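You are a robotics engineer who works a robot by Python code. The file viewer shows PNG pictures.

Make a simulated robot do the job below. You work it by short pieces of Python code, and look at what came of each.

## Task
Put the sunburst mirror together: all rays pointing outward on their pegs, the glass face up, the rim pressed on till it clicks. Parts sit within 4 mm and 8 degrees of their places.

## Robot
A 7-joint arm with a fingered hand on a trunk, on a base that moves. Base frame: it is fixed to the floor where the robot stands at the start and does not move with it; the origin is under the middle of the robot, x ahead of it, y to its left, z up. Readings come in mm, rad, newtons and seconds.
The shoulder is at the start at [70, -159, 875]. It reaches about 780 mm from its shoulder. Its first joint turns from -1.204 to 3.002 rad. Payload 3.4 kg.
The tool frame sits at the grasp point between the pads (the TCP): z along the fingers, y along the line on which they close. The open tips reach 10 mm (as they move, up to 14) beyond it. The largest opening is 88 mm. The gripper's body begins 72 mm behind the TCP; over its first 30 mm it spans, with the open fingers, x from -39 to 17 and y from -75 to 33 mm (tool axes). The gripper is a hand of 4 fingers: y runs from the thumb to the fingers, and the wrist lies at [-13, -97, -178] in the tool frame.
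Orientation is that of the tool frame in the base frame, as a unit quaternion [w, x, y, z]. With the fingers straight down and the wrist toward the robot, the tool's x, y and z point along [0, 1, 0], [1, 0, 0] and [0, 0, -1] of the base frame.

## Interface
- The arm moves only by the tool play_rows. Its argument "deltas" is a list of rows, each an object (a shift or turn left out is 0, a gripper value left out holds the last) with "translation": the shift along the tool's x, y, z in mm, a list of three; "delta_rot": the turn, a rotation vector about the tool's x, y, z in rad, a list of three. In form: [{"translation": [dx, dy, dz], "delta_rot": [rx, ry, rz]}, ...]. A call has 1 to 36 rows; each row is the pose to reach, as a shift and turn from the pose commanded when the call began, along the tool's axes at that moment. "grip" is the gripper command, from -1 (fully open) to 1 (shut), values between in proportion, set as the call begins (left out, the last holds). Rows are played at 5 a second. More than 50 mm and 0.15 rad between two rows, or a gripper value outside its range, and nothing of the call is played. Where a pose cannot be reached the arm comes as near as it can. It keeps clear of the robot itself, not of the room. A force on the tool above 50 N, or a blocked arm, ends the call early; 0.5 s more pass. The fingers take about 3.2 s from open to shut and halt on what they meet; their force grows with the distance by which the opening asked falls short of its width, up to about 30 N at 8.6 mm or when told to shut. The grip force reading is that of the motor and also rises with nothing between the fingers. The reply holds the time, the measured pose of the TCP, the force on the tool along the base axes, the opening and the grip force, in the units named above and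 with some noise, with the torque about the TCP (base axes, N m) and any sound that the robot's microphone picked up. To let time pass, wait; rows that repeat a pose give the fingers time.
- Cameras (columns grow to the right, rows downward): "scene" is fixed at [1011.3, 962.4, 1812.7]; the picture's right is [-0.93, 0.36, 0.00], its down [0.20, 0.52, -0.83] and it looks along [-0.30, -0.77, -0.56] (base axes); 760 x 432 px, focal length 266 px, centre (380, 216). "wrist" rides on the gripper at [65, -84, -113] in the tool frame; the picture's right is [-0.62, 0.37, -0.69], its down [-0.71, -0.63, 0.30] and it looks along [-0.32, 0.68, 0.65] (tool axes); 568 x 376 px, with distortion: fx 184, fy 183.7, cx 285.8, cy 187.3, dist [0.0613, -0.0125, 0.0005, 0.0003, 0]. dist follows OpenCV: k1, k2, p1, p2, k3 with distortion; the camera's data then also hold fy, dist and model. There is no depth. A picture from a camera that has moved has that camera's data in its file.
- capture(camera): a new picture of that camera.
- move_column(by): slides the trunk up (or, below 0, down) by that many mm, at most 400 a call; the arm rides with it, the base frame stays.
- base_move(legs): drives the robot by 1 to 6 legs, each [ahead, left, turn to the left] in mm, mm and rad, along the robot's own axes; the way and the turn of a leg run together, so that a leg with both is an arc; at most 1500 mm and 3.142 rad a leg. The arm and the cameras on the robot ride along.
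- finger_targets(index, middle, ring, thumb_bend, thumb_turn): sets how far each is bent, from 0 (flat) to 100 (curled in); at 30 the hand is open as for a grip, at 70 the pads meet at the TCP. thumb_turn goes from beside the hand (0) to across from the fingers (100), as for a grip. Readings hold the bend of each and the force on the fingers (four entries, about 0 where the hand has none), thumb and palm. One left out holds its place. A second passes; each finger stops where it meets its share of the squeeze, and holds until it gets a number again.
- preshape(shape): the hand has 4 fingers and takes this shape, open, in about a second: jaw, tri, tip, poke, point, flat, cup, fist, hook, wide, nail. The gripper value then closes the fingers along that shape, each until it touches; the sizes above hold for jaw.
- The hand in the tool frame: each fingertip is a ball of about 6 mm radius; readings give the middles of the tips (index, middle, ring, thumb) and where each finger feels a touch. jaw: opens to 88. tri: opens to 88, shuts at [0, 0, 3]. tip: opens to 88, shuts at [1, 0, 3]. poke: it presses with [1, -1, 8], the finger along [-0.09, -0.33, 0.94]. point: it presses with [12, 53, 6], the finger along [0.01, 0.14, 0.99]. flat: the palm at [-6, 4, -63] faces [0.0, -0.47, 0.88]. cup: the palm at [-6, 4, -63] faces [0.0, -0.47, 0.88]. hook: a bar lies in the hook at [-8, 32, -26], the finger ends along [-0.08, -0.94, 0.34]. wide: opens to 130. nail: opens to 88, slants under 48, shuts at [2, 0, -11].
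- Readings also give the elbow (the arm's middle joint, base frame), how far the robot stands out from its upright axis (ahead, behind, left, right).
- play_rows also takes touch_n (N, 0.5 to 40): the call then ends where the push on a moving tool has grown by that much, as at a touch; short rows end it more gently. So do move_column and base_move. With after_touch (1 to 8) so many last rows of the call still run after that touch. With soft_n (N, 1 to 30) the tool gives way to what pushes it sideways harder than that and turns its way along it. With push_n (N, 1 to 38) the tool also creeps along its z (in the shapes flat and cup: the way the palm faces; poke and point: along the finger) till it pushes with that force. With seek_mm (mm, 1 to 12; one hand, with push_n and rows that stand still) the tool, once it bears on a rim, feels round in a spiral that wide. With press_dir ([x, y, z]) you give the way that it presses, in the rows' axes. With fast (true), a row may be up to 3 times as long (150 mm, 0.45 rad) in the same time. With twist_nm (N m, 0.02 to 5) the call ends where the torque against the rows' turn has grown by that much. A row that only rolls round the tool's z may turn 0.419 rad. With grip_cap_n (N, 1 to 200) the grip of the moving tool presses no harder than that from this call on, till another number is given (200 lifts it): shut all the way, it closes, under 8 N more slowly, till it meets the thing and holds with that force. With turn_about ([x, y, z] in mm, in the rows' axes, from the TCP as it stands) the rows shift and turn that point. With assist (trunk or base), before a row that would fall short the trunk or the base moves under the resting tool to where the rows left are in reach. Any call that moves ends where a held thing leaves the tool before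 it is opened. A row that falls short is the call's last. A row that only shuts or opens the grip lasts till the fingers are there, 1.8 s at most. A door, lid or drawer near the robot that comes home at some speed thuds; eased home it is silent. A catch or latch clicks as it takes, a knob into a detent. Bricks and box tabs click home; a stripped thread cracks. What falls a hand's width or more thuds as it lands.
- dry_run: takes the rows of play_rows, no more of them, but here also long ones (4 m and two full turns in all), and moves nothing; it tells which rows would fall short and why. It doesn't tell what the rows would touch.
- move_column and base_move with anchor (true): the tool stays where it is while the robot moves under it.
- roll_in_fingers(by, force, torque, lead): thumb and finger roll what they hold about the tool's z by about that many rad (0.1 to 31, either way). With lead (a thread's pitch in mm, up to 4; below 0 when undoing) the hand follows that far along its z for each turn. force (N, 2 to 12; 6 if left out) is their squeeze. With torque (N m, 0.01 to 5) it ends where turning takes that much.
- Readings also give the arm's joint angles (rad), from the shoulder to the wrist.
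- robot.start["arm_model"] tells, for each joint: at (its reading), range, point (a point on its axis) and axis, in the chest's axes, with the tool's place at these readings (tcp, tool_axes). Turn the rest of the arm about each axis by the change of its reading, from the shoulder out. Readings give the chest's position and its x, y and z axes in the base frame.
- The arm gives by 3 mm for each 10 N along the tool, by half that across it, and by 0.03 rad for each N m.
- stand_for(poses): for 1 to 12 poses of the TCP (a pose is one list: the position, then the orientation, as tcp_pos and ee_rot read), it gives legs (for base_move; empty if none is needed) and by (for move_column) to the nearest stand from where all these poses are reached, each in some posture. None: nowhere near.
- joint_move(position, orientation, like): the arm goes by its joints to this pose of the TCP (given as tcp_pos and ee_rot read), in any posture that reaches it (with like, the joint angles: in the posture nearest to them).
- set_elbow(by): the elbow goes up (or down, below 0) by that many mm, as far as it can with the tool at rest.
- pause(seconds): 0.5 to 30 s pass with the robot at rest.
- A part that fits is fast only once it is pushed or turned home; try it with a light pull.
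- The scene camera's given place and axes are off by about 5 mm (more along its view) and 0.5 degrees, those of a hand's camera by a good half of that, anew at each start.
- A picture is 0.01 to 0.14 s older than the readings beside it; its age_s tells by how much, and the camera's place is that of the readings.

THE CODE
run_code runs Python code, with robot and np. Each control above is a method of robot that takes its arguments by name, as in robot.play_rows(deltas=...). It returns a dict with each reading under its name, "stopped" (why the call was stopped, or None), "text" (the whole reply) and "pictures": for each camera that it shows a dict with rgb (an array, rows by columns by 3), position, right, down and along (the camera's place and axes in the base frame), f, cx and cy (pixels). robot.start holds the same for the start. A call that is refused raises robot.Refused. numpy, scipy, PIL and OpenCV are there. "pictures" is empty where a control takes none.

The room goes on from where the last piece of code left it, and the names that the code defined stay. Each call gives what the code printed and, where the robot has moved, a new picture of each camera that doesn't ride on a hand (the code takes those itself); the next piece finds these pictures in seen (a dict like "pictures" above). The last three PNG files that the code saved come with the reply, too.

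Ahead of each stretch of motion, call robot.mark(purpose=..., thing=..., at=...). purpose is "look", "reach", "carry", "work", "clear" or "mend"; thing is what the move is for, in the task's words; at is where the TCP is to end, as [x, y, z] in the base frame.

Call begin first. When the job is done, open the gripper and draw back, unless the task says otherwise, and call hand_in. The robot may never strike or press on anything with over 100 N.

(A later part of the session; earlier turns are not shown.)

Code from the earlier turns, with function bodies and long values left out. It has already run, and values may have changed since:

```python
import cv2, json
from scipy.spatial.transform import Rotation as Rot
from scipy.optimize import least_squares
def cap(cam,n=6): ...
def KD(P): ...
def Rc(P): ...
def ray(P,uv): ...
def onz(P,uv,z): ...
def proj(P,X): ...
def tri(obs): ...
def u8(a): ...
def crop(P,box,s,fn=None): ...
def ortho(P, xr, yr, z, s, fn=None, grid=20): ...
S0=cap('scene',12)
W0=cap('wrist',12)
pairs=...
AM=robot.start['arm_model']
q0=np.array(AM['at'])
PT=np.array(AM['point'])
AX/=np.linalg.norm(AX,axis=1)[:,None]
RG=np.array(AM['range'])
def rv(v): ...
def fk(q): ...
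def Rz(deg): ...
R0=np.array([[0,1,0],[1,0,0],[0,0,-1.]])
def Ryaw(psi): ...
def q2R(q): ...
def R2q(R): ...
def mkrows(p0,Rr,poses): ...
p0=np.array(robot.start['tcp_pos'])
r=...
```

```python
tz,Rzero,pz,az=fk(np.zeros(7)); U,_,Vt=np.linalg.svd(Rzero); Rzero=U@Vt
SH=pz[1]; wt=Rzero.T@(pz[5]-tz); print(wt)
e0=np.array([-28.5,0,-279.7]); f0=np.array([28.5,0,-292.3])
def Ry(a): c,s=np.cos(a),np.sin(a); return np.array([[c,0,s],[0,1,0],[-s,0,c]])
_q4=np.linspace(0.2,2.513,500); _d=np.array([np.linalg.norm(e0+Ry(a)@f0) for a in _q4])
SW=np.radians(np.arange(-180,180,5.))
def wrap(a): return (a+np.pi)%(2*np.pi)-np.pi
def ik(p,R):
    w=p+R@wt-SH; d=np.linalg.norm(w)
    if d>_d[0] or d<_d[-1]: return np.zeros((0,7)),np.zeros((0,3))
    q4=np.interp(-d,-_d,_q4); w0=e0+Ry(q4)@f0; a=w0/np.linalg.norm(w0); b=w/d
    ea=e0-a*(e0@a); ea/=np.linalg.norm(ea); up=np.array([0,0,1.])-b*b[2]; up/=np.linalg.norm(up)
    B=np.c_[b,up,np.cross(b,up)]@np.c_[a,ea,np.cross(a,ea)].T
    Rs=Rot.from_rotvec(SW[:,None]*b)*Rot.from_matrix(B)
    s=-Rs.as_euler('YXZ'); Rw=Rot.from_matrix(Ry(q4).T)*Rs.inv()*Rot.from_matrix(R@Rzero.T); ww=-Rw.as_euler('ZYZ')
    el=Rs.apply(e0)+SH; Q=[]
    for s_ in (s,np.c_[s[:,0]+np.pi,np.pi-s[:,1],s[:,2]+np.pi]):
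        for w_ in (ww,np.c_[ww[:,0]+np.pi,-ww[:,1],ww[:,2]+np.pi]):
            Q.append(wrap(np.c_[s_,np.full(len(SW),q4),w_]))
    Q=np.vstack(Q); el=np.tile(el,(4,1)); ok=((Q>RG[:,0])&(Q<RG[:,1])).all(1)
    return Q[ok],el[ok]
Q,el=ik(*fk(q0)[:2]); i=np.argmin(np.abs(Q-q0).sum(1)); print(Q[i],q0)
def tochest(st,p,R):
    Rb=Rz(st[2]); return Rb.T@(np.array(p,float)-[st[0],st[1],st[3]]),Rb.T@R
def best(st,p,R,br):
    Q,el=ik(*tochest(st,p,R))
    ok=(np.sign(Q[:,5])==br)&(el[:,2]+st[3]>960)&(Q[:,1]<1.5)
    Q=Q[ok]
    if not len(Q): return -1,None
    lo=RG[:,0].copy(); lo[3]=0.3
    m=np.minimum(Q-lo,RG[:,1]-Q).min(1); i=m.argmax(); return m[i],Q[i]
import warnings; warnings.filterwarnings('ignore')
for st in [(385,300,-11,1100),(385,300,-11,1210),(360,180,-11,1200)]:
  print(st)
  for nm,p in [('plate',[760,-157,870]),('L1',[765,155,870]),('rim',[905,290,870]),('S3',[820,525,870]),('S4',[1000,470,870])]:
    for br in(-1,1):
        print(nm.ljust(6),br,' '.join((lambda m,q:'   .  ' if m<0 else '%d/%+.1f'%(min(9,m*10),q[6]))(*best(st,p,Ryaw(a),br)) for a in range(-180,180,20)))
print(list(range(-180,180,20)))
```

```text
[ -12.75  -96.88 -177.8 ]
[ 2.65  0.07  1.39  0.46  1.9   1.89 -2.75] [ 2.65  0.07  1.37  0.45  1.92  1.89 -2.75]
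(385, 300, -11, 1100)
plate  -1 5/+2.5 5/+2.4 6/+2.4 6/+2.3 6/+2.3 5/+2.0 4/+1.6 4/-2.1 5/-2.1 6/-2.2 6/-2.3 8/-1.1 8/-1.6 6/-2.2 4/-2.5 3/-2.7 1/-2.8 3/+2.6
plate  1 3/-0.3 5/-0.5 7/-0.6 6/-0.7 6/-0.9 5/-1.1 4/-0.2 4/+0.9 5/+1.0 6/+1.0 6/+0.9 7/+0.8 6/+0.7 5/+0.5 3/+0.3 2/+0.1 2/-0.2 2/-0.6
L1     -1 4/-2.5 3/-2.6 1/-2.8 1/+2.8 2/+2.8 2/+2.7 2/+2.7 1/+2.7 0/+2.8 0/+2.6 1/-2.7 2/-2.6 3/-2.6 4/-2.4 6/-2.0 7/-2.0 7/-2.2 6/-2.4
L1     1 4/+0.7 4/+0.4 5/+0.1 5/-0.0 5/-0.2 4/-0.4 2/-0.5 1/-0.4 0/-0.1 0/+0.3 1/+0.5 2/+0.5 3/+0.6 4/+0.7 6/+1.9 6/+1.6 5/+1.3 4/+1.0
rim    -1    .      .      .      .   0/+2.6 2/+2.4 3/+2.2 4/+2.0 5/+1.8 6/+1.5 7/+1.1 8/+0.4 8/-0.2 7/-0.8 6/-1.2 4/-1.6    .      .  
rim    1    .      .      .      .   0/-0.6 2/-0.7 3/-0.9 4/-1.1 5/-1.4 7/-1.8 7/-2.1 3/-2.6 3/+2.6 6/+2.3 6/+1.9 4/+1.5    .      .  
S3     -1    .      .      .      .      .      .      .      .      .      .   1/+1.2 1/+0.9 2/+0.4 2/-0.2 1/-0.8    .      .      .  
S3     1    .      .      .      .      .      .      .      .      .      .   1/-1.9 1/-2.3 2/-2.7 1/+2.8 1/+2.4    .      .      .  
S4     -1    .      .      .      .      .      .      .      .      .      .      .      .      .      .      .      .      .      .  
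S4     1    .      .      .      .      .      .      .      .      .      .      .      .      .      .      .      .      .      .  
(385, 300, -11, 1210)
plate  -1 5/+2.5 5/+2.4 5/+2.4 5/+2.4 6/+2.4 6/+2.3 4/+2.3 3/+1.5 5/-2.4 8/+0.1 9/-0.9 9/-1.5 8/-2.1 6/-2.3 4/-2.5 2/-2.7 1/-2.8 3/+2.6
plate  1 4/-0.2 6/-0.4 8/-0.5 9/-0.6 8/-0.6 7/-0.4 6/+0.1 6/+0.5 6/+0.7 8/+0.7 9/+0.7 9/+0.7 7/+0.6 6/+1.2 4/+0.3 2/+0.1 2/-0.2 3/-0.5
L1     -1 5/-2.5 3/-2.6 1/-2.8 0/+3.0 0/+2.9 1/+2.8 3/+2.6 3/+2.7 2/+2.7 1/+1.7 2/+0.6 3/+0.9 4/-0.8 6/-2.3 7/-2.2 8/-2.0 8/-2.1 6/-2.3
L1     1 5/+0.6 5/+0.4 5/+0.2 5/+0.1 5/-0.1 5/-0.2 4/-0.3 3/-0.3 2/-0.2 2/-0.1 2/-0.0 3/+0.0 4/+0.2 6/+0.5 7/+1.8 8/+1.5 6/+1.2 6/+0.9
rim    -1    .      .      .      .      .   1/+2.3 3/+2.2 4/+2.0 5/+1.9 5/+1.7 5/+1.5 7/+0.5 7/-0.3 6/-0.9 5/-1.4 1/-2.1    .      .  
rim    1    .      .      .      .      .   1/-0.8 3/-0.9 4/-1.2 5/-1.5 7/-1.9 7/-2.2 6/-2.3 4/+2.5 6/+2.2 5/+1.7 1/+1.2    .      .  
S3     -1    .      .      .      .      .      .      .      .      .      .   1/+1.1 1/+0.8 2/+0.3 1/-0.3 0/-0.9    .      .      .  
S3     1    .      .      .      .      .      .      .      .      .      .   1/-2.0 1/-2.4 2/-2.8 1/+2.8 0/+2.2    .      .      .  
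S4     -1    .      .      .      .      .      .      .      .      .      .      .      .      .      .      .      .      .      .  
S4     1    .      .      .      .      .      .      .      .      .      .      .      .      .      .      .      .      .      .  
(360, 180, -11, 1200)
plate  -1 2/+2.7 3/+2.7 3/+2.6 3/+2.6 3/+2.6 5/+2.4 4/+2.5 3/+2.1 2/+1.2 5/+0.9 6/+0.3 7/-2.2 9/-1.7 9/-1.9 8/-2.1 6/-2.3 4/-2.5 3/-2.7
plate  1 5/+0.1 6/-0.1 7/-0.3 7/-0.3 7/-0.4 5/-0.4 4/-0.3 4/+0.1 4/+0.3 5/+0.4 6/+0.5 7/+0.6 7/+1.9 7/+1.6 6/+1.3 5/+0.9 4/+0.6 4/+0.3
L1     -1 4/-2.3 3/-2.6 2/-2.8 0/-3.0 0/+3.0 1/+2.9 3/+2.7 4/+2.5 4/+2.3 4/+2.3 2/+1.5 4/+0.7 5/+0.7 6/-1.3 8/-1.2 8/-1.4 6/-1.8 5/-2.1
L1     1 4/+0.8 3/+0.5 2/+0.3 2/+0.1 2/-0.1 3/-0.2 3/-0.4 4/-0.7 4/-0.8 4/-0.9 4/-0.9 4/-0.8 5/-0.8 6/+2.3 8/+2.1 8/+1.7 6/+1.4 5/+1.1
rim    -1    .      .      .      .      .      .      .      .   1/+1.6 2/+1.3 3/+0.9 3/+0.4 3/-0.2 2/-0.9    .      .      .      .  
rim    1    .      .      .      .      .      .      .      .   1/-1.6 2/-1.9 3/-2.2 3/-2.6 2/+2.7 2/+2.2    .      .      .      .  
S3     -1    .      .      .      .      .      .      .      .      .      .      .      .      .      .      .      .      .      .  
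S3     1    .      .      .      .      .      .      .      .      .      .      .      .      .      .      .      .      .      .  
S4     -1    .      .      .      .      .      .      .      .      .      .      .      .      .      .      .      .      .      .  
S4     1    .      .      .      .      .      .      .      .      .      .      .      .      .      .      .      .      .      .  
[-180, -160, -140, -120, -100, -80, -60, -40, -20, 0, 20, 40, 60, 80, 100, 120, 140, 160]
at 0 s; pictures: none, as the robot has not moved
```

```python
TH=-11.3; uh=Rz(TH)[:2,0]; vh=Rz(TH)[:2,1]
def dirv(a): return np.array([np.cos(np.radians(a)),np.sin(np.radians(a)),0])
PC=np.array([762,-158,868.])
items={'L1':([765,155],82),'L2':([877,181],86),'S1':([908,127],85),'L3':([779,265],177),'L3b':([779,265],-3),'L4':([910,392],82),'S2':([810,428],47),'S3':([822,524],87),'S4':([1003,467],0),'gl':([930,497],35),'rim':([905,285],30)}
for a in (7,97,187,-83,52,142,-128,-38): items['t%d'%a]=((PC+75*dirv(a))[:2],a+90)
vs=list(range(140,580,40))
for z in (1100,1180):
  print(z,'       ',vs)
  for k,(p,a) in items.items():
    print(k.ljust(6),' '.join((lambda m,q:'   .  ' if m<0 else '%d/%+.1f'%(min(9,m*10),q[6]))(*best((*(338*uh+v*vh),TH,z),[*p,868],Ryaw(a),-1)) for v in vs))
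```

```text
1100         [140, 180, 220, 260, 300, 340, 380, 420, 460, 500, 540]
L1     7/-0.2 6/-0.7 5/-1.5 4/-2.1 4/-2.3 4/-2.5 4/-2.6 4/-2.5 4/-1.6 5/-1.4 6/-1.4
L2     3/-0.8 5/-0.8 6/-0.8 7/-0.8 9/-0.9 9/-1.1 9/-1.4 9/-1.5 9/-1.5 9/-1.6 9/-1.6
S1     4/-0.9 5/-0.9 7/-1.0 8/-1.0 9/-1.1 9/-1.2 9/-1.5 9/-1.6 9/-1.8 8/-1.9 8/-2.0
L3        .      .   0/-2.1 2/-2.1 3/-2.1 4/-2.2 5/-2.3 5/-2.4 5/-2.4 5/-2.5 4/-2.5
L3b    0/+1.6 2/+1.6 3/+1.8 4/+1.9 3/+2.2 2/+2.4 1/+2.7 0/+2.9 0/+2.9    .      .  
L4        .      .      .   0/-0.8 2/-0.7 3/-0.6 5/-0.6 6/-0.6 7/-0.7 9/-0.7 9/-1.1
S2        .      .   0/+0.7 1/+0.7 3/+0.8 4/+0.8 5/+0.8 4/+1.3 3/+1.7 2/+1.7 2/+1.5
S3        .      .      .      .      .   0/-0.4 2/-0.3 3/-0.3 5/-0.3 6/-0.3 6/-0.6
S4        .      .      .      .      .      .      .   1/+1.1 3/+1.2 4/+1.2 6/+1.2
gl        .      .      .      .      .   0/+0.6 1/+0.7 3/+0.7 4/+0.7 6/+0.7 7/+0.7
rim    0/+0.7 2/+0.8 3/+0.8 5/+0.8 6/+0.8 7/+0.8 7/+1.0 6/+1.2 5/+1.4 5/+1.3 5/-2.4
t7     9/-1.9 8/-2.1 7/-2.1 6/-2.2 5/-2.2 4/-2.3 2/-2.6    .      .      .      .  
t97    3/-2.6 3/-2.6 3/-2.7 2/-2.7 2/+2.7 3/+2.6 4/+2.6 4/+2.5 5/+2.4 6/+2.4 6/+2.2
t187   1/+2.7 1/+2.7 1/+2.8 1/+2.8 1/+2.8 2/+2.7 3/+2.6 3/+2.6 5/-1.6 6/-1.6 7/-1.0
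t-83   3/-2.4 4/-2.3 5/-2.3 5/-2.2 6/-2.2 7/-2.1 7/-2.1 8/-2.0 7/-1.9 4/-1.7    .  
t52    5/-2.4 5/-2.4 5/-2.5 4/-2.5 4/-2.6 3/-2.6 2/-2.7 1/-2.8 0/+2.9    .      .  
t142   1/+2.8 2/+2.8 2/+2.7 3/+2.7 3/+2.6 4/+2.5 5/+2.5 5/+2.4 5/+2.2 6/+2.1 6/+2.0
t-128  0/+2.9 1/+2.9 1/-2.2 2/-2.1 3/-2.1 4/-2.0 5/-2.0 6/-1.9 7/-1.8 8/-1.7 9/-1.6
t-38   8/-1.0 8/-1.1 9/-1.1 9/-1.2 9/-1.4 8/-2.1 5/-2.2 2/-2.1    .      .      .  
1180         [140, 180, 220, 260, 300, 340, 380, 420, 460, 500, 540]
L1     7/-0.3 7/-0.4 6/-1.1 5/-2.0 5/-2.4 5/-2.4 5/-2.4 5/-2.3 5/-2.3 6/-2.3 7/-1.9
L2     3/-0.9 4/-0.9 6/-0.9 7/-0.9 8/-1.0 9/-1.1 9/-1.2 9/-1.5 9/-1.6 9/-1.8 9/-1.9
S1     3/-1.1 5/-1.1 6/-1.1 7/-1.1 8/-1.2 9/-1.4 9/-1.6 9/-1.8 8/-2.0 8/-2.2 7/-2.3
L3        .      .      .   1/-2.1 3/-2.1 4/-2.2 5/-2.3 6/-2.3 6/-2.4 5/-2.4 5/-2.5
L3b    0/+1.5 2/+1.7 3/+1.8 4/+1.9 4/+2.1 3/+2.4 2/+2.6 1/+2.8 1/+2.6 0/+2.0 0/+1.8
L4        .      .      .      .   1/-0.8 3/-0.7 4/-0.7 6/-0.7 7/-0.8 8/-0.8 9/-0.9
S2        .      .      .   1/+0.7 3/+0.7 4/+0.8 5/+1.0 5/+1.0 4/+0.9 3/+1.1 3/+1.1
S3        .      .      .      .      .   0/-0.5 2/-0.4 3/-0.4 5/-0.4 6/-0.4 7/-0.4
S4        .      .      .      .      .      .      .   0/+1.1 2/+1.2 4/+1.2 5/+1.4
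gl        .      .      .      .      .      .   1/+0.6 3/+0.7 4/+0.7 5/+0.8 6/+0.9
rim       .   1/+0.7 3/+0.7 4/+0.8 5/+0.9 6/+1.1 6/+1.1 6/+1.0 6/+0.9 6/+0.9 6/+1.0
t7     8/-1.9 8/-2.1 7/-2.2 6/-2.3 5/-2.4 3/-2.6    .      .      .      .      .  
t97    4/-2.6 3/-2.6 3/-2.7 2/-2.7 2/+2.7 3/+2.7 4/+2.6 4/+2.5 5/+2.4 6/+2.4 6/+2.3
t187   2/+2.8 2/+2.7 2/+2.7 2/+2.8 2/+2.7 3/+2.6 4/+2.5 4/+2.6 4/+2.5 5/-1.3 7/-1.2
t-83   4/+1.1 5/+0.9 6/+0.5 7/+0.0 8/-0.3 7/-2.2 9/-0.8 8/-2.1 6/-1.9 1/-1.4    .  
t52    6/-2.3 6/-2.4 5/-2.4 5/-2.5 4/-2.6 3/-2.6 2/-2.7 1/-2.8    .      .      .  
t142   1/-2.9 1/+2.9 1/+2.8 2/+2.8 3/+2.7 3/+2.7 4/+2.5 5/+2.5 6/+2.4 7/+2.3 8/+2.2
t-128  1/+2.8 2/+2.3 2/+1.7 2/+1.7 3/-2.2 4/-2.1 5/-2.2 7/-2.3 8/-2.1 9/-1.9 8/-1.6
t-38   9/-1.6 9/-1.4 9/-1.4 9/-1.7 8/-2.1 6/-2.3 4/-2.3    .      .      .      .
at 0 s; pictures: none, as the robot has not moved
```

```python
LOG=[];PICS={}
def show(r,full=False):
    global LAST
    LAST=r; LOG.append({k:v for k,v in r.items() if k!='pictures'})
    if full: print(r['text']); return
    skip=('pictures','text','elbow','stands out','chest axes','chest position','trunk travel left (down, up)','robot x, y, heading','shape','ee_rot')
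    print({k:v for k,v in r.items() if k not in skip and v is not None})
def snap(name,n=8):
    P=cap('wrist',n); P['last']=LOG[-1] if LOG else None; PICS[name]=P; return P
PICS['W0']=W0
robot.mark(purpose='reach',thing='ray',at=[765,155,870])
show(robot.base_move(legs=[[363,256,np.radians(TH)]]),True)
W1=snap('W1'); crop(W1,(0,0,568,376),2,'a.png'); ortho(W1,(600,1100),(-300,600),860,1.6,'b.png',50)
```

```text
t: 2.8
tcp_pos: [814.7, 68.3, 1183.1]
ee_rot: [-0.001, 0.775, 0.632, 0.001]
wrist_force: [0.5, 0.2, 0.0]
ft_torque: [0.0, -0.03, -0.02]
width: 87.8
grasp_force: 0.0
shape: jaw
bend: [30.0, 30.0, 30.0, 30.0, 97.0]
finger forces: [0.0, 0.0, 0.0, 0.0, 0.0, 0.0]
fingertips: [[4.8, 49.0, 2.0], [-9.4, 49.2, 3.0], [-23.1, 50.5, -0.3], [0.2, -49.7, 1.7]]
joint angles: [2.655, 0.07, 1.368, 0.449, 1.916, 1.892, -2.751]
elbow: [555.8, 29.3, 1116.0]
trunk travel left (down, up): [-498.0, 342.0]
robot x, y, heading: [384.1, 216.0, -0.205]
stands out: [517.0, 254.0, 266.0, 251.0]
chest position: [383.7, 217.3, 874.0]
chest axes: [[0.9796, -0.2011, 0.0003], [0.2011, 0.9796, 0.001], [-0.0005, -0.001, 1.0]]
at 3 s; pictures: scene, a.png, b.png
```

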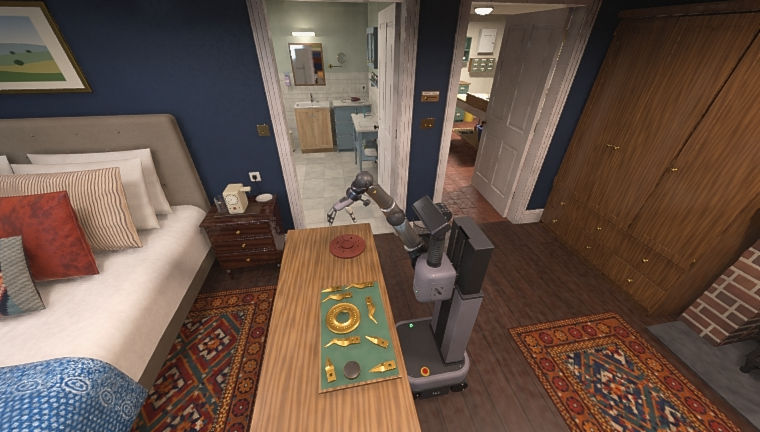

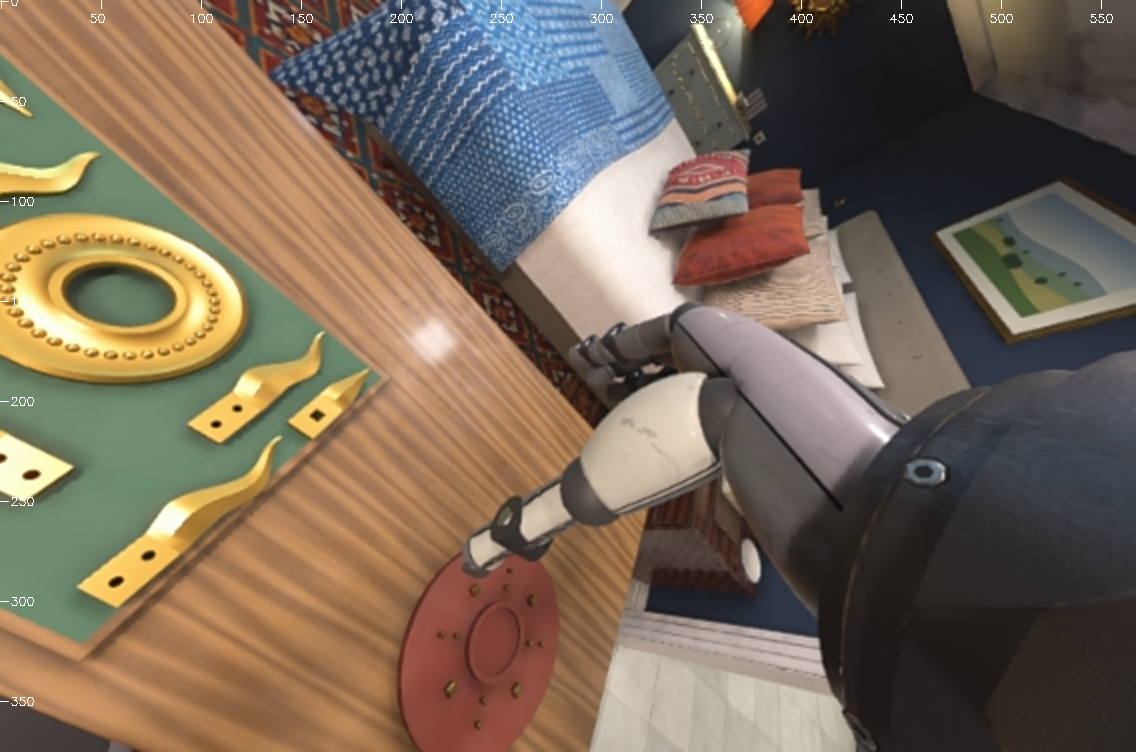

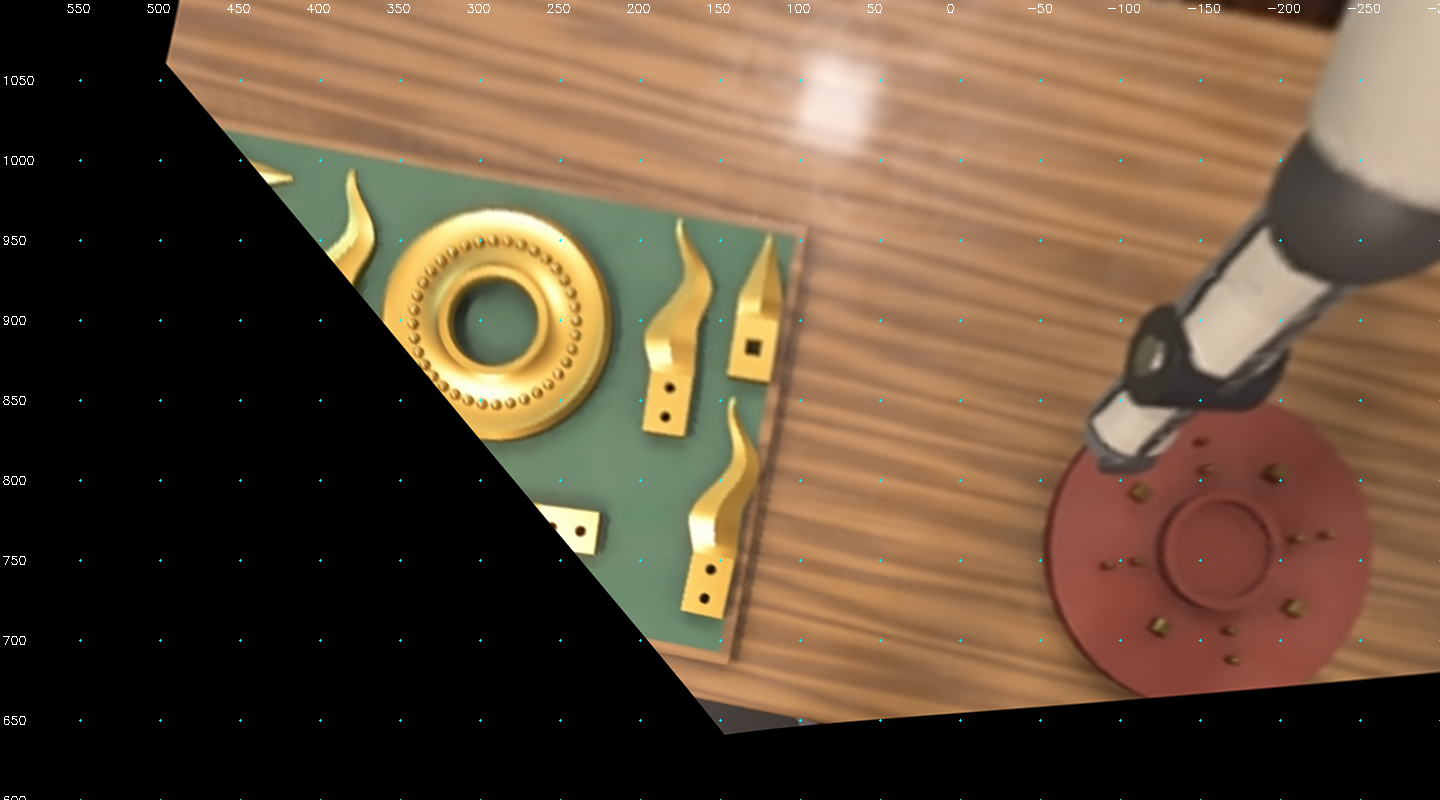

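```python
show(robot.move_column(by=290,anchor=True),True)
W2=snap('W2'); crop(W2,(0,100,200,340),5,'a.png'); crop(W2,(190,265,290,376),10,'b.png')
```

```text
t: 7.7
tcp_pos: [814.6, 68.4, 1181.7]
ee_rot: [-0.002, 0.775, 0.632, 0.0]
wrist_force: [-1.1, -0.5, 0.5]
ft_torque: [-0.02, -0.01, -0.03]
width: 87.8
grasp_force: 0.0
shape: jaw
bend: [30.0, 30.0, 30.0, 30.0, 97.0]
finger forces: [0.1, 0.1, 0.0, 0.1, 0.1, 0.0]
fingertips: [[4.8, 49.0, 2.0], [-9.4, 49.2, 3.0], [-23.1, 50.5, -0.3], [0.2, -49.7, 1.7]]
joint angles: [2.489, 0.738, 1.208, 1.997, 1.686, 1.328, -1.934]
elbow: [524.1, -147.6, 1337.6]
trunk travel left (down, up): [-788.0, 52.0]
robot x, y, heading: [384.1, 216.0, -0.205]
stands out: [518.0, 254.0, 266.0, 398.0]
chest position: [382.8, 216.6, 1164.5]
chest axes: [[0.9796, -0.2011, -0.0004], [0.2011, 0.9796, 0.0011], [0.0002, -0.0012, 1.0]]
at 8 s; pictures: scene, a.png, b.png
```

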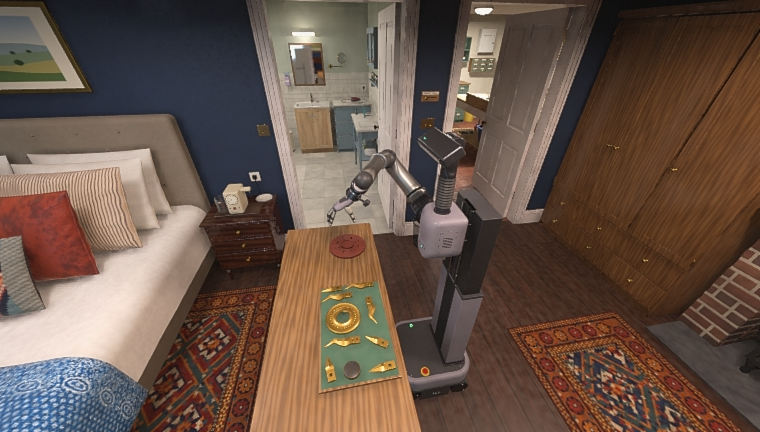

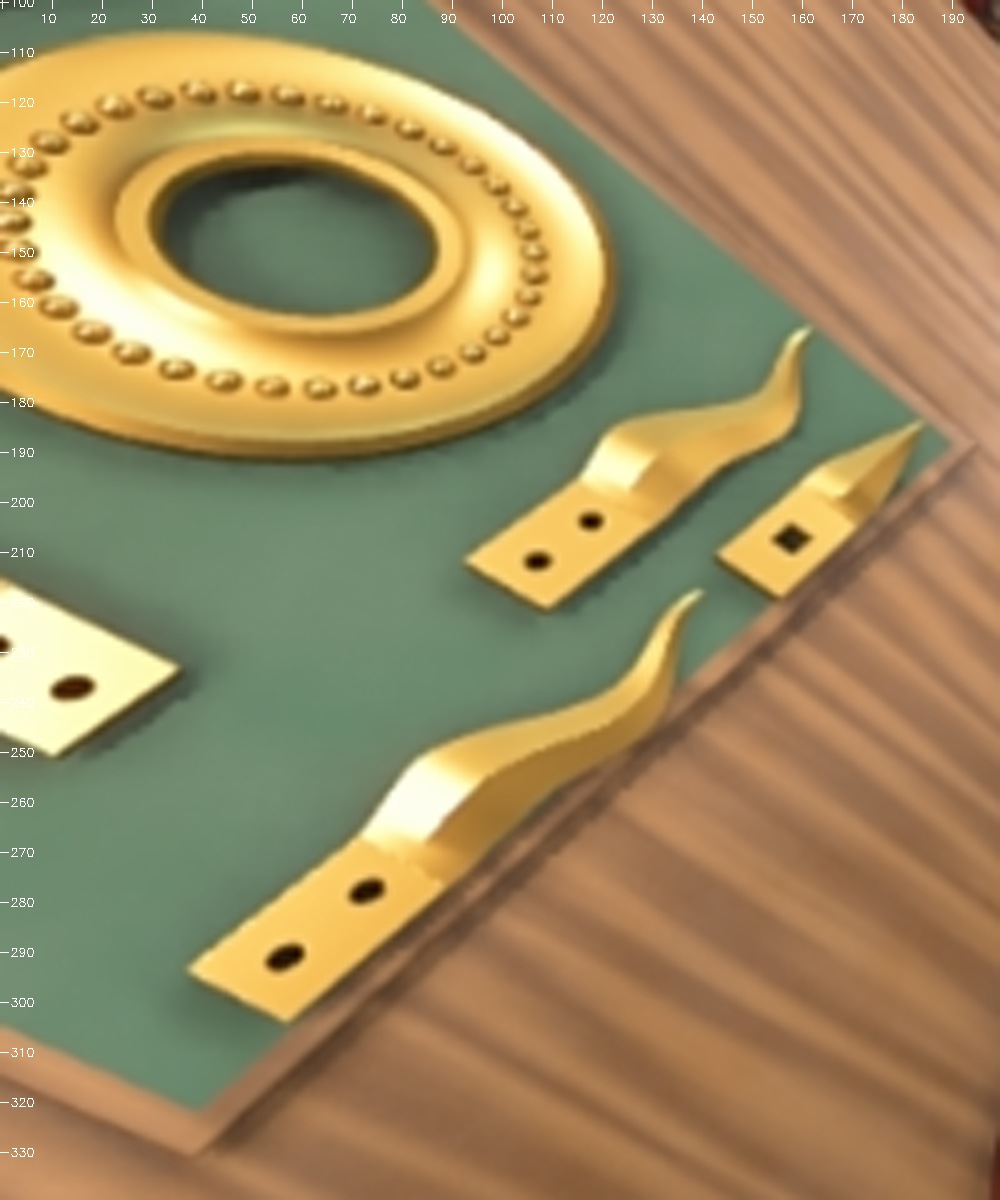

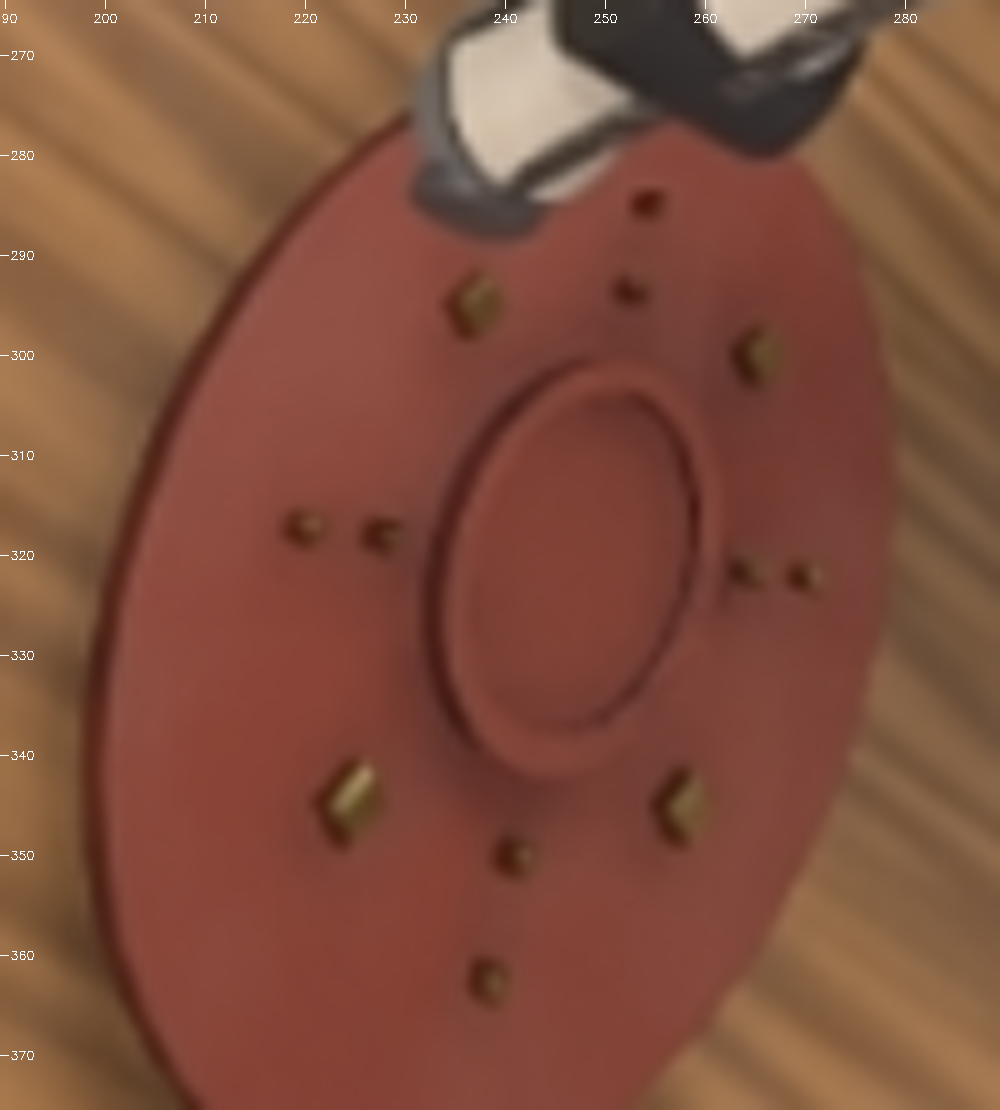

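```python
for i in range(3):
    P=robot.capture(camera='wrist')['pictures']['wrist']; print(P['position'],np.array2string(P['along'],precision=5))
pp={'L1h1':((181.4,104.7),(56.7,291)),'L1h2':((187.8,103.9),(73,277.8)),'L2h1':((203.7,85),(107,211.7)),'S1h':((226.3,97.5),(157.7,207.3)),'L3h1':((168.1,72.6),(14,237.2)),'L1tip':((215.2,98.2),(140,217.7)),'L2tip':((229.2,79.7),(161.5,165)),'corner':((171.5,118.5),(38,330.5)),'sq':((254.4,188.7),(224.8,344.4)),'sq2':((273.2,204.9),(258.2,345.1))}
for k,(a,b) in pp.items(): print(k,*tri([(W0,a),(W2,b)]))
def cur():
    return np.array(LAST['tcp_pos'],float),q2R(LAST['ee_rot'])
def yaw_of(R): return np.degrees(np.arctan2(R[1,1],R[0,1]))
def dry(seq):
    p,R=cur(); r=robot.dry_run(deltas=mkrows(p,R,[(a,Ryaw(b) if np.isscalar(b) else b) for a,b in seq])); print(r['text'].split('\nfingertips')[0])
dry([([765,155,960],82)])
dry([([765,155,960],82),([765,155,868],82),([765,155,920],82),([837,-150,920],97),([837,-150,868],97)])
ST=(383,217,-11.6,1164.5)
for br in(1,-1):
    Q,el=ik(*tochest(ST,[765,155,960],Ryaw(82))); print(np.c_[Q,el][np.sign(Q[:,5])==br][::3])
```

```text
[ 745.4  149.1 1296.9] [ 0.6045 -0.4539 -0.6546]
[ 745.4  149.1 1296.9] [ 0.6045 -0.4539 -0.6546]
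[ 745.4  149.1 1296.9] [ 0.6045 -0.4539 -0.6546]
L1h1 [725.52 160.97 870.26] [array([0.58, 0.45]), array([-1.7 ,  0.13])]
L1h2 [743.2  157.2  869.82] [array([0.57, 0.44]), array([-1.6 ,  0.08])]
L2h1 [837.04 185.13 868.83] [array([0.43, 0.37]), array([-1.12, -0.13])]
S1h [879.28 131.45 868.89] [array([0.45, 0.32]), array([-0.95, -0.11])]
L3h1 [766.88 237.22 868.6 ] [array([0.46, 0.46]), array([-1.57, -0.1 ])]
L1tip [851.18 144.62 857.73] [array([1.14, 0.78]), array([-2.49, -0.21])]
L2tip [964.85 177.33 857.37] [array([0.6 , 0.46]), array([-1.24, -0.29])]
corner [683.59 146.91 858.14] [array([0.5 , 0.36]), array([-1.47,  0.22])]
sq [ 708.73 -117.89  869.55] [array([0.43, 0.13]), array([-0.68,  0.11])]
sq2 [ 719.7  -200.08  869.24] [array([0.75, 0.15]), array([-1.09,  0.12])]
would fall short: row 1 (row 1: joint 7 at its end (1 is at the shoulder); short by 72.0 mm and 0.506 rad; another posture of the arm reaches the last pose; with assist the robot looks for a place from which the rows are in reach)
would fall short: row 1, 2, 3, 4, 5 (row 1: joint 7 at its end (1 is at the shoulder); short by 72.0 mm and 0.506 rad; another posture of the arm reaches the last pose; with assist the robot looks for a place from which the rows are in reach)
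[[   2.59   -0.35    0.07    2.05   -1.82    0.93    0.69  230.93  -59.59  208.62]
 [   2.56   -0.13    0.19    2.05   -2.03    0.72    0.79  245.02 -117.27  216.41]
 [   2.5     0.09    0.32    2.05   -2.35    0.55    1.01  257.92 -175.23  208.62]
 [   2.41    0.3     0.47    2.05   -2.85    0.43    1.41  268.74 -229.52  185.77]
 [   2.17    0.61    0.8     2.05    2.46    0.51    2.22  280.25 -302.02  118.89]
 [   1.93    0.75    1.07    2.05    2.1     0.67    2.48  282.47 -329.9    65.93]
 [   1.62    0.82    1.42    2.05    1.87    0.87    2.6   280.94 -343.56    7.64]
 [   1.29    0.81    1.79    2.05    1.69    1.09    2.66  275.77 -342.09  -52.  ]
 [   1.      0.73    2.13    2.05    1.55    1.31    2.67  267.3  -325.57 -108.94]
 [   0.78    0.58    2.39    2.05    1.41    1.53    2.65  256.12 -295.14 -159.29]
 [  -0.98    2.53   -2.35    2.05    2.46    0.51    2.22  280.25 -302.02  118.89]]
[[   2.59   -0.35    0.07    2.05    1.32   -0.93   -2.45  230.93  -59.59  208.62]
 [   2.56   -0.13    0.19    2.05    1.11   -0.72   -2.35  245.02 -117.27  216.41]
 [   2.5     0.09    0.32    2.05    0.79   -0.55   -2.13  257.92 -175.23  208.62]
 [   2.41    0.3     0.47    2.05    0.29   -0.43   -1.73  268.74 -229.52  185.77]
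 [   2.28    0.5     0.65    2.05   -0.33   -0.43   -1.2   276.75 -276.44  149.43]
 [   2.1     0.66    0.88    2.05   -0.82   -0.56   -0.81  281.41 -312.79  102.06]
 [   1.84    0.78    1.18    2.05   -1.13   -0.74   -0.61  282.38 -336.1    46.9 ]
 [   1.51    0.83    1.54    2.05   -1.34   -0.95   -0.51  279.61 -344.77  -12.29]
 [   1.19    0.79    1.91    2.05   -1.5    -1.16   -0.47  273.29 -338.22  -71.48]
 [   0.92    0.68    2.22    2.05   -1.64   -1.38   -0.47  263.84 -316.89 -126.64]
 [   0.72    0.52    2.47    2.05   -1.78   -1.6    -0.51  251.92 -282.24 -174.  ]
 [  -1.05    2.48   -2.26    2.05   -0.82   -0.56   -0.81  281.41 -312.79  102.06]]
at 8 s; pictures: scene
```

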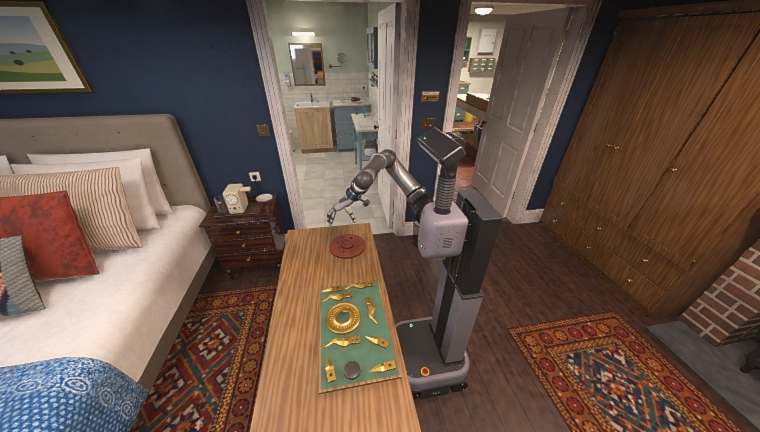

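```python
robot.mark(purpose='reach',thing='first long ray',at=[744,157,872])
show(robot.joint_move(position=[750,150,1000],orientation=R2q(Ryaw(78)),like=[2.15,0.66,0.88,2.1,-0.82,-0.6,-0.81]))
W3=snap('W3'); crop(W3,(0,0,568,376),2,'a.png'); ortho(W3,(650,1050),(50,600),869,2.4,'b.png',50)
```

```text
{'t': 11.2, 'tcp_pos': [751.2, 148.7, 999.9], 'wrist_force': [0.3, 0.1, -0.1], 'ft_torque': [-0.06, 0.01, 0.04], 'width': 87.9, 'grasp_force': 0.1, 'bend': [30.0, 30.0, 30.0, 30.0, 97.0], 'finger forces': [0.0, 0.1, 0.0, 0.0, 0.1, 0.0], 'fingertips': [[4.8, 49.0, 2.0], [-9.4, 49.2, 3.0], [-23.1, 50.5, -0.3], [0.2, -49.7, 1.7]], 'joint angles': [2.267, 0.71, 0.846, 2.15, -0.796, -0.565, -0.695]}
at 11 s; pictures: scene, a.png, b.png
```

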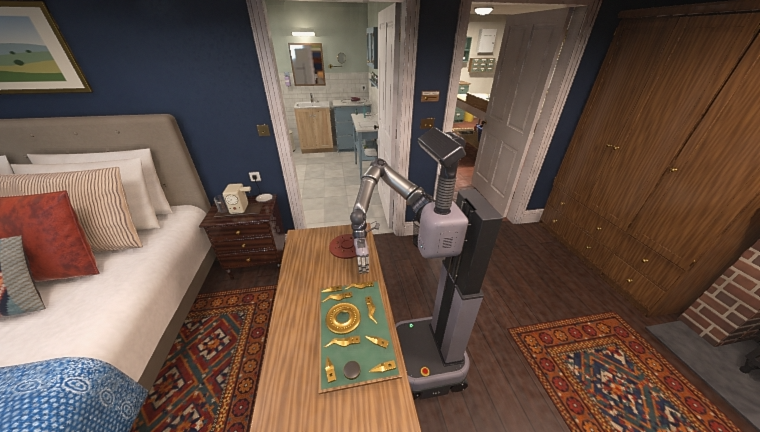

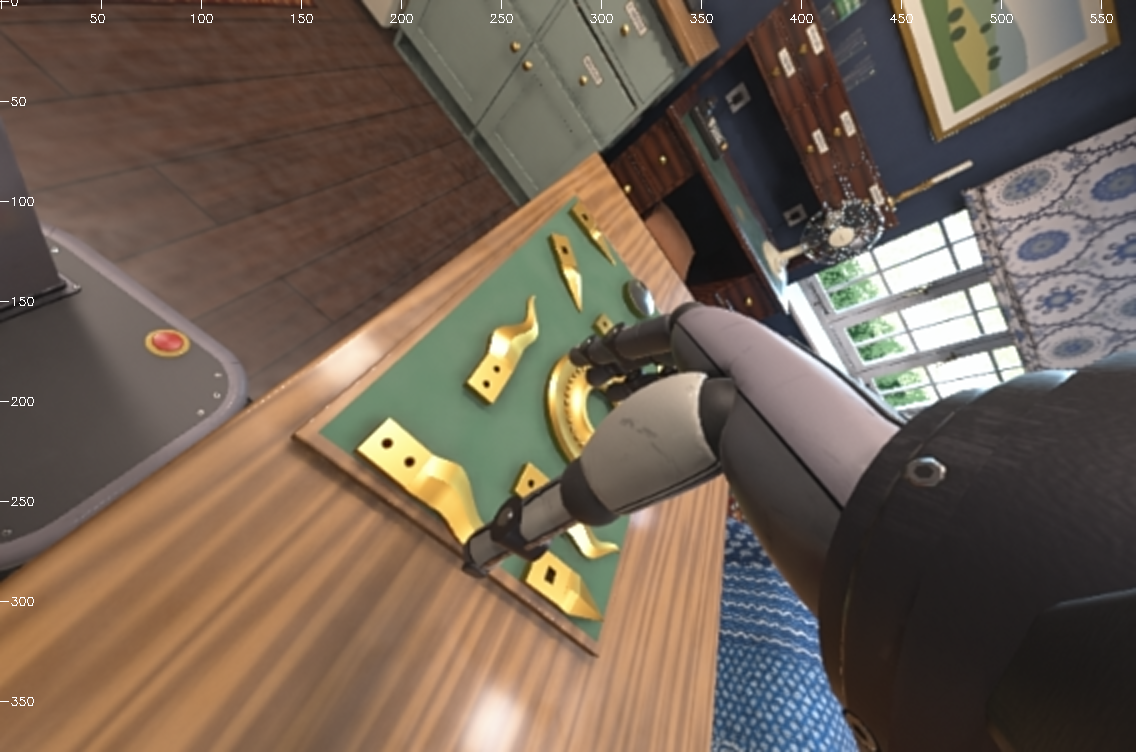

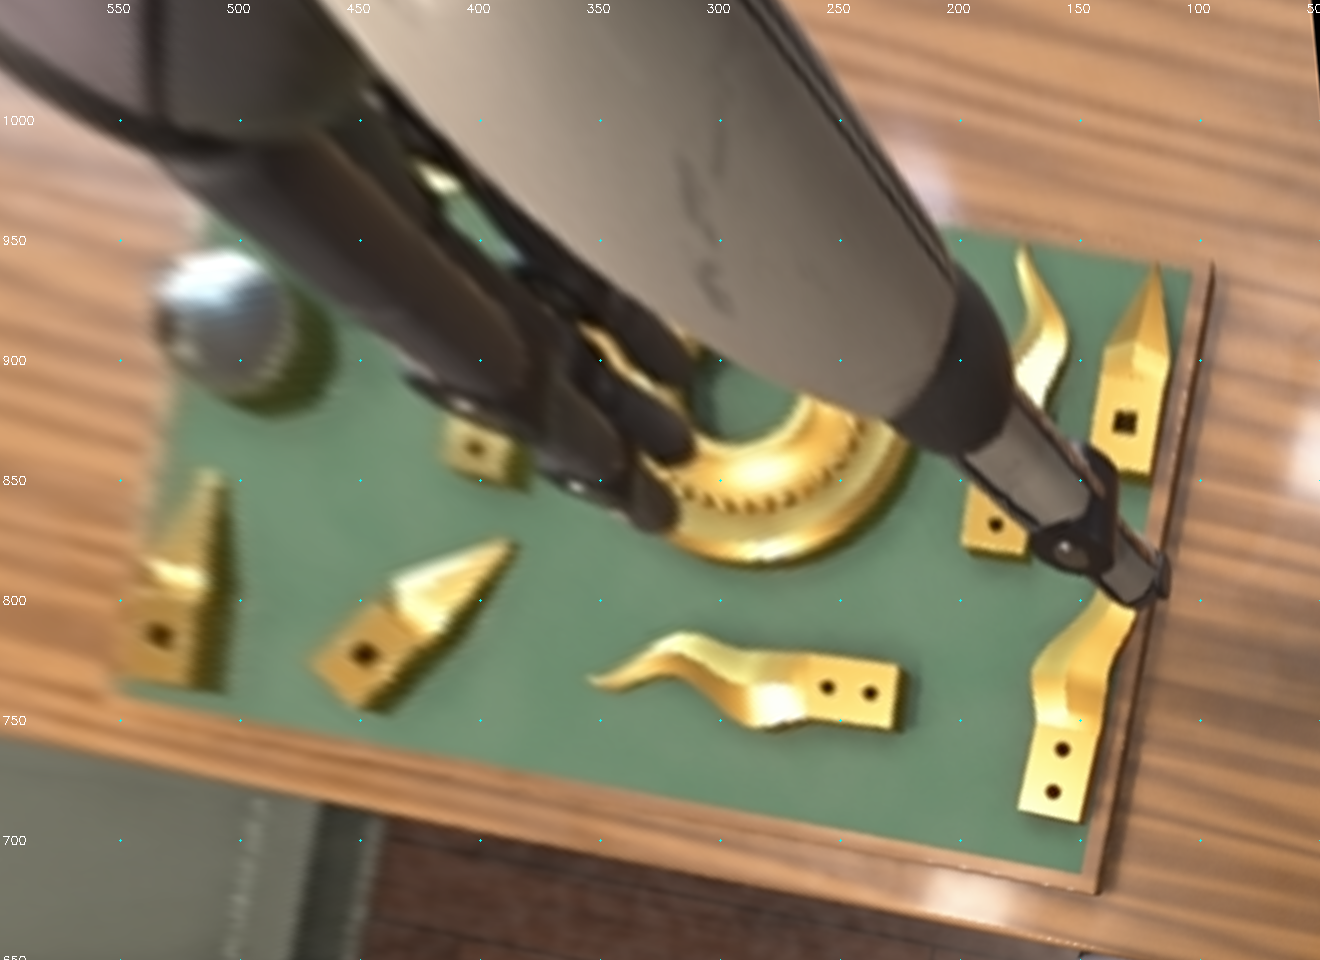

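```python
from scipy import ndimage as ndi
def blob(P,uv,rad=4):
    # centre of a dark hole near uv
    s=8; u,v=int(round(uv[0])),int(round(uv[1])); m=rad+3
    g=P['rgb'][v-m:v+m+1,u-m:u+m+1,0].astype(np.float32); G=cv2.resize(g,None,fx=s,fy=s,interpolation=cv2.INTER_CUBIC)
    yy,xx=np.mgrid[:G.shape[0],:G.shape[1]]; X=(xx+.5)/s-.5+u-m; Y=(yy+.5)/s-.5+v-m
    d=np.hypot(X-uv[0],Y-uv[1]); i=np.unravel_index(np.argmin(np.where(d<rad*.7,G,1e9)),G.shape)
    hi=np.percentile(G[d<rad+2],75); lab,_=ndi.label(G<(G[i]+hi)/2); k=lab==lab[i]
    return np.array([X[k].mean(),Y[k].mean()])
OBS={}
def addobs(view,d,rad=3,auto=True):
    for k,uv in d.items(): OBS[view,k]=blob(PICS[view],uv,rad) if auto else np.array(uv,float)
addobs('W0',{'L1a':(181.4,104.7),'L1b':(187.8,103.9),'L2a':(203.7,85),'L2b':(208.6,84.4),'S1':(226.3,97.5),'L3a':(168.1,72.6),'L3b':(162.7,65.2)},2)
for v in('W1','W2'): addobs(v,{'L1a':(57,291),'L1b':(73.3,277.8),'L2a':(107,211.7),'L2b':(117.8,203.8),'S1':(157.7,207.3),'L3a':(14.5,237.2)},4)
addobs('W3',{k:proj(W3,[*p,869])[0] for k,p in {'L1a':(720,161.3),'L1b':(738,157.5),'L2a':(831.5,185),'S1':(874,131),'L3a':(761,237.5),'L3b':(763.5,255)}.items()},4)
addobs('W3',{k:proj(W3,[*p,869])[0] for k,p in {'S2':(777.5,447.5),'S3':(785,533),'L4a':(863,402)}.items()},1)
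CAL=np.zeros(6); PTS={}; DV={}
def corr(P,cal=None,dv=None):
    cal=CAL if cal is None else cal
    R=Rc(P); U,_,Vt=np.linalg.svd(R); R=U@Vt
    pos=P['position']+R@cal[:3]; R=R@cv2.Rodrigues(cal[3:]/1000)[0]
    if dv is not None: pos=pos+dv[:3]; R=cv2.Rodrigues(dv[3:]/1000)[0]@R
    Q=dict(P); Q.update(position=pos,right=R[:,0],down=R[:,1],along=R[:,2]); return Q
def BA(verbose=True):
    global CAL,PTS,DV
    views=sorted({v for v,k in OBS}); names=sorted({k for v,k in OBS if sum(kk==k for _,kk in OBS)>1})
    X0=[tri([(PICS[v],OBS[v,k]) for v in views if (v,k) in OBS])[0] for k in names]
    nv=len(views)
    def f(x):
        r=[x[:3]/3,x[3:6]/5]; X=x[6+6*nv:].reshape(-1,3)
        for i,v in enumerate(views):
            dv=x[6+6*i:12+6*i]; r+= [dv[:3]/0.7,dv[3:]/1.5]
        for i,v in enumerate(views):
            P=corr(PICS[v],x[:6],x[6+6*i:12+6*i]); idx=[j for j,k in enumerate(names) if (v,k) in OBS]
            if idx: r.append((proj(P,X[idx])-[OBS[v,names[j]] for j in idx]).ravel()/0.2)
        return np.concatenate(r)
    s=least_squares(f,np.r_[CAL,np.zeros(6*nv),np.ravel(X0)],loss='soft_l1',f_scale=2)
    CAL=s.x[:6]; sd=np.sqrt(np.diag(np.linalg.inv(s.jac.T@s.jac)))
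    PTS=dict(zip(names,s.x[6+6*nv:].reshape(-1,3))); DV={v:s.x[6+6*i:12+6*i] for i,v in enumerate(views)}
    print('cal',CAL,'sd',sd[:6],'rms px',np.sqrt(np.mean(s.fun[6+6*nv:]**2))*.2)
    if verbose:
        for v in views: print(v,DV[v])
        for k in names: print(k,PTS[k])
BA()
show(robot.preshape(shape='tri'))
W4=snap('W4'); crop(W4,(140,100,420,340),4,'a.png'); print(W3['position'],W4['position'])
```

```text
cal [ 0.8   4.1  -0.74 -1.97  0.82  1.78] sd [2.33 1.5  2.26 2.69 3.59 3.03] rms px 0.034693554472359035
W0 [ 0.07 -0.09  0.17 -0.05 -0.49 -0.35]
W1 [-0.26  0.05  0.32  0.17  0.4  -0.04]
W2 [ 0.06  0.06 -0.38  0.05  0.    0.2 ]
W3 [ 0.12 -0.02 -0.11 -0.07 -0.07 -0.07]
L1a [722.74 157.25 870.11]
L1b [740.41 153.39 869.81]
L2a [833.83 180.88 869.69]
L2b [851.6  178.15 869.97]
L3a [764.1  233.14 869.56]
L3b [766.39 250.71 869.91]
S1 [876.14 127.13 869.43]
{'t': 12.1, 'tcp_pos': [751.2, 148.4, 999.7], 'wrist_force': [0.0, 0.2, -0.3], 'ft_torque': [-0.02, 0.0, -0.01], 'width': 86.2, 'grasp_force': 0.1, 'bend': [31.0, 30.0, 92.0, 30.0, 97.0], 'finger forces': [0.1, 0.0, 0.0, 0.0, 0.1, 0.0], 'fingertips': [[7.4, 49.7, 2.6], [-6.5, 50.2, 2.7], [-21.0, -5.2, -42.3], [0.2, -49.7, 1.7]], 'joint angles': [2.264, 0.716, 0.846, 2.149, -0.794, -0.565, -0.7]}
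[ 667.8   81.9 1113.1] [ 669.3   80.3 1112.1]
at 12 s; pictures: scene, a.png
```

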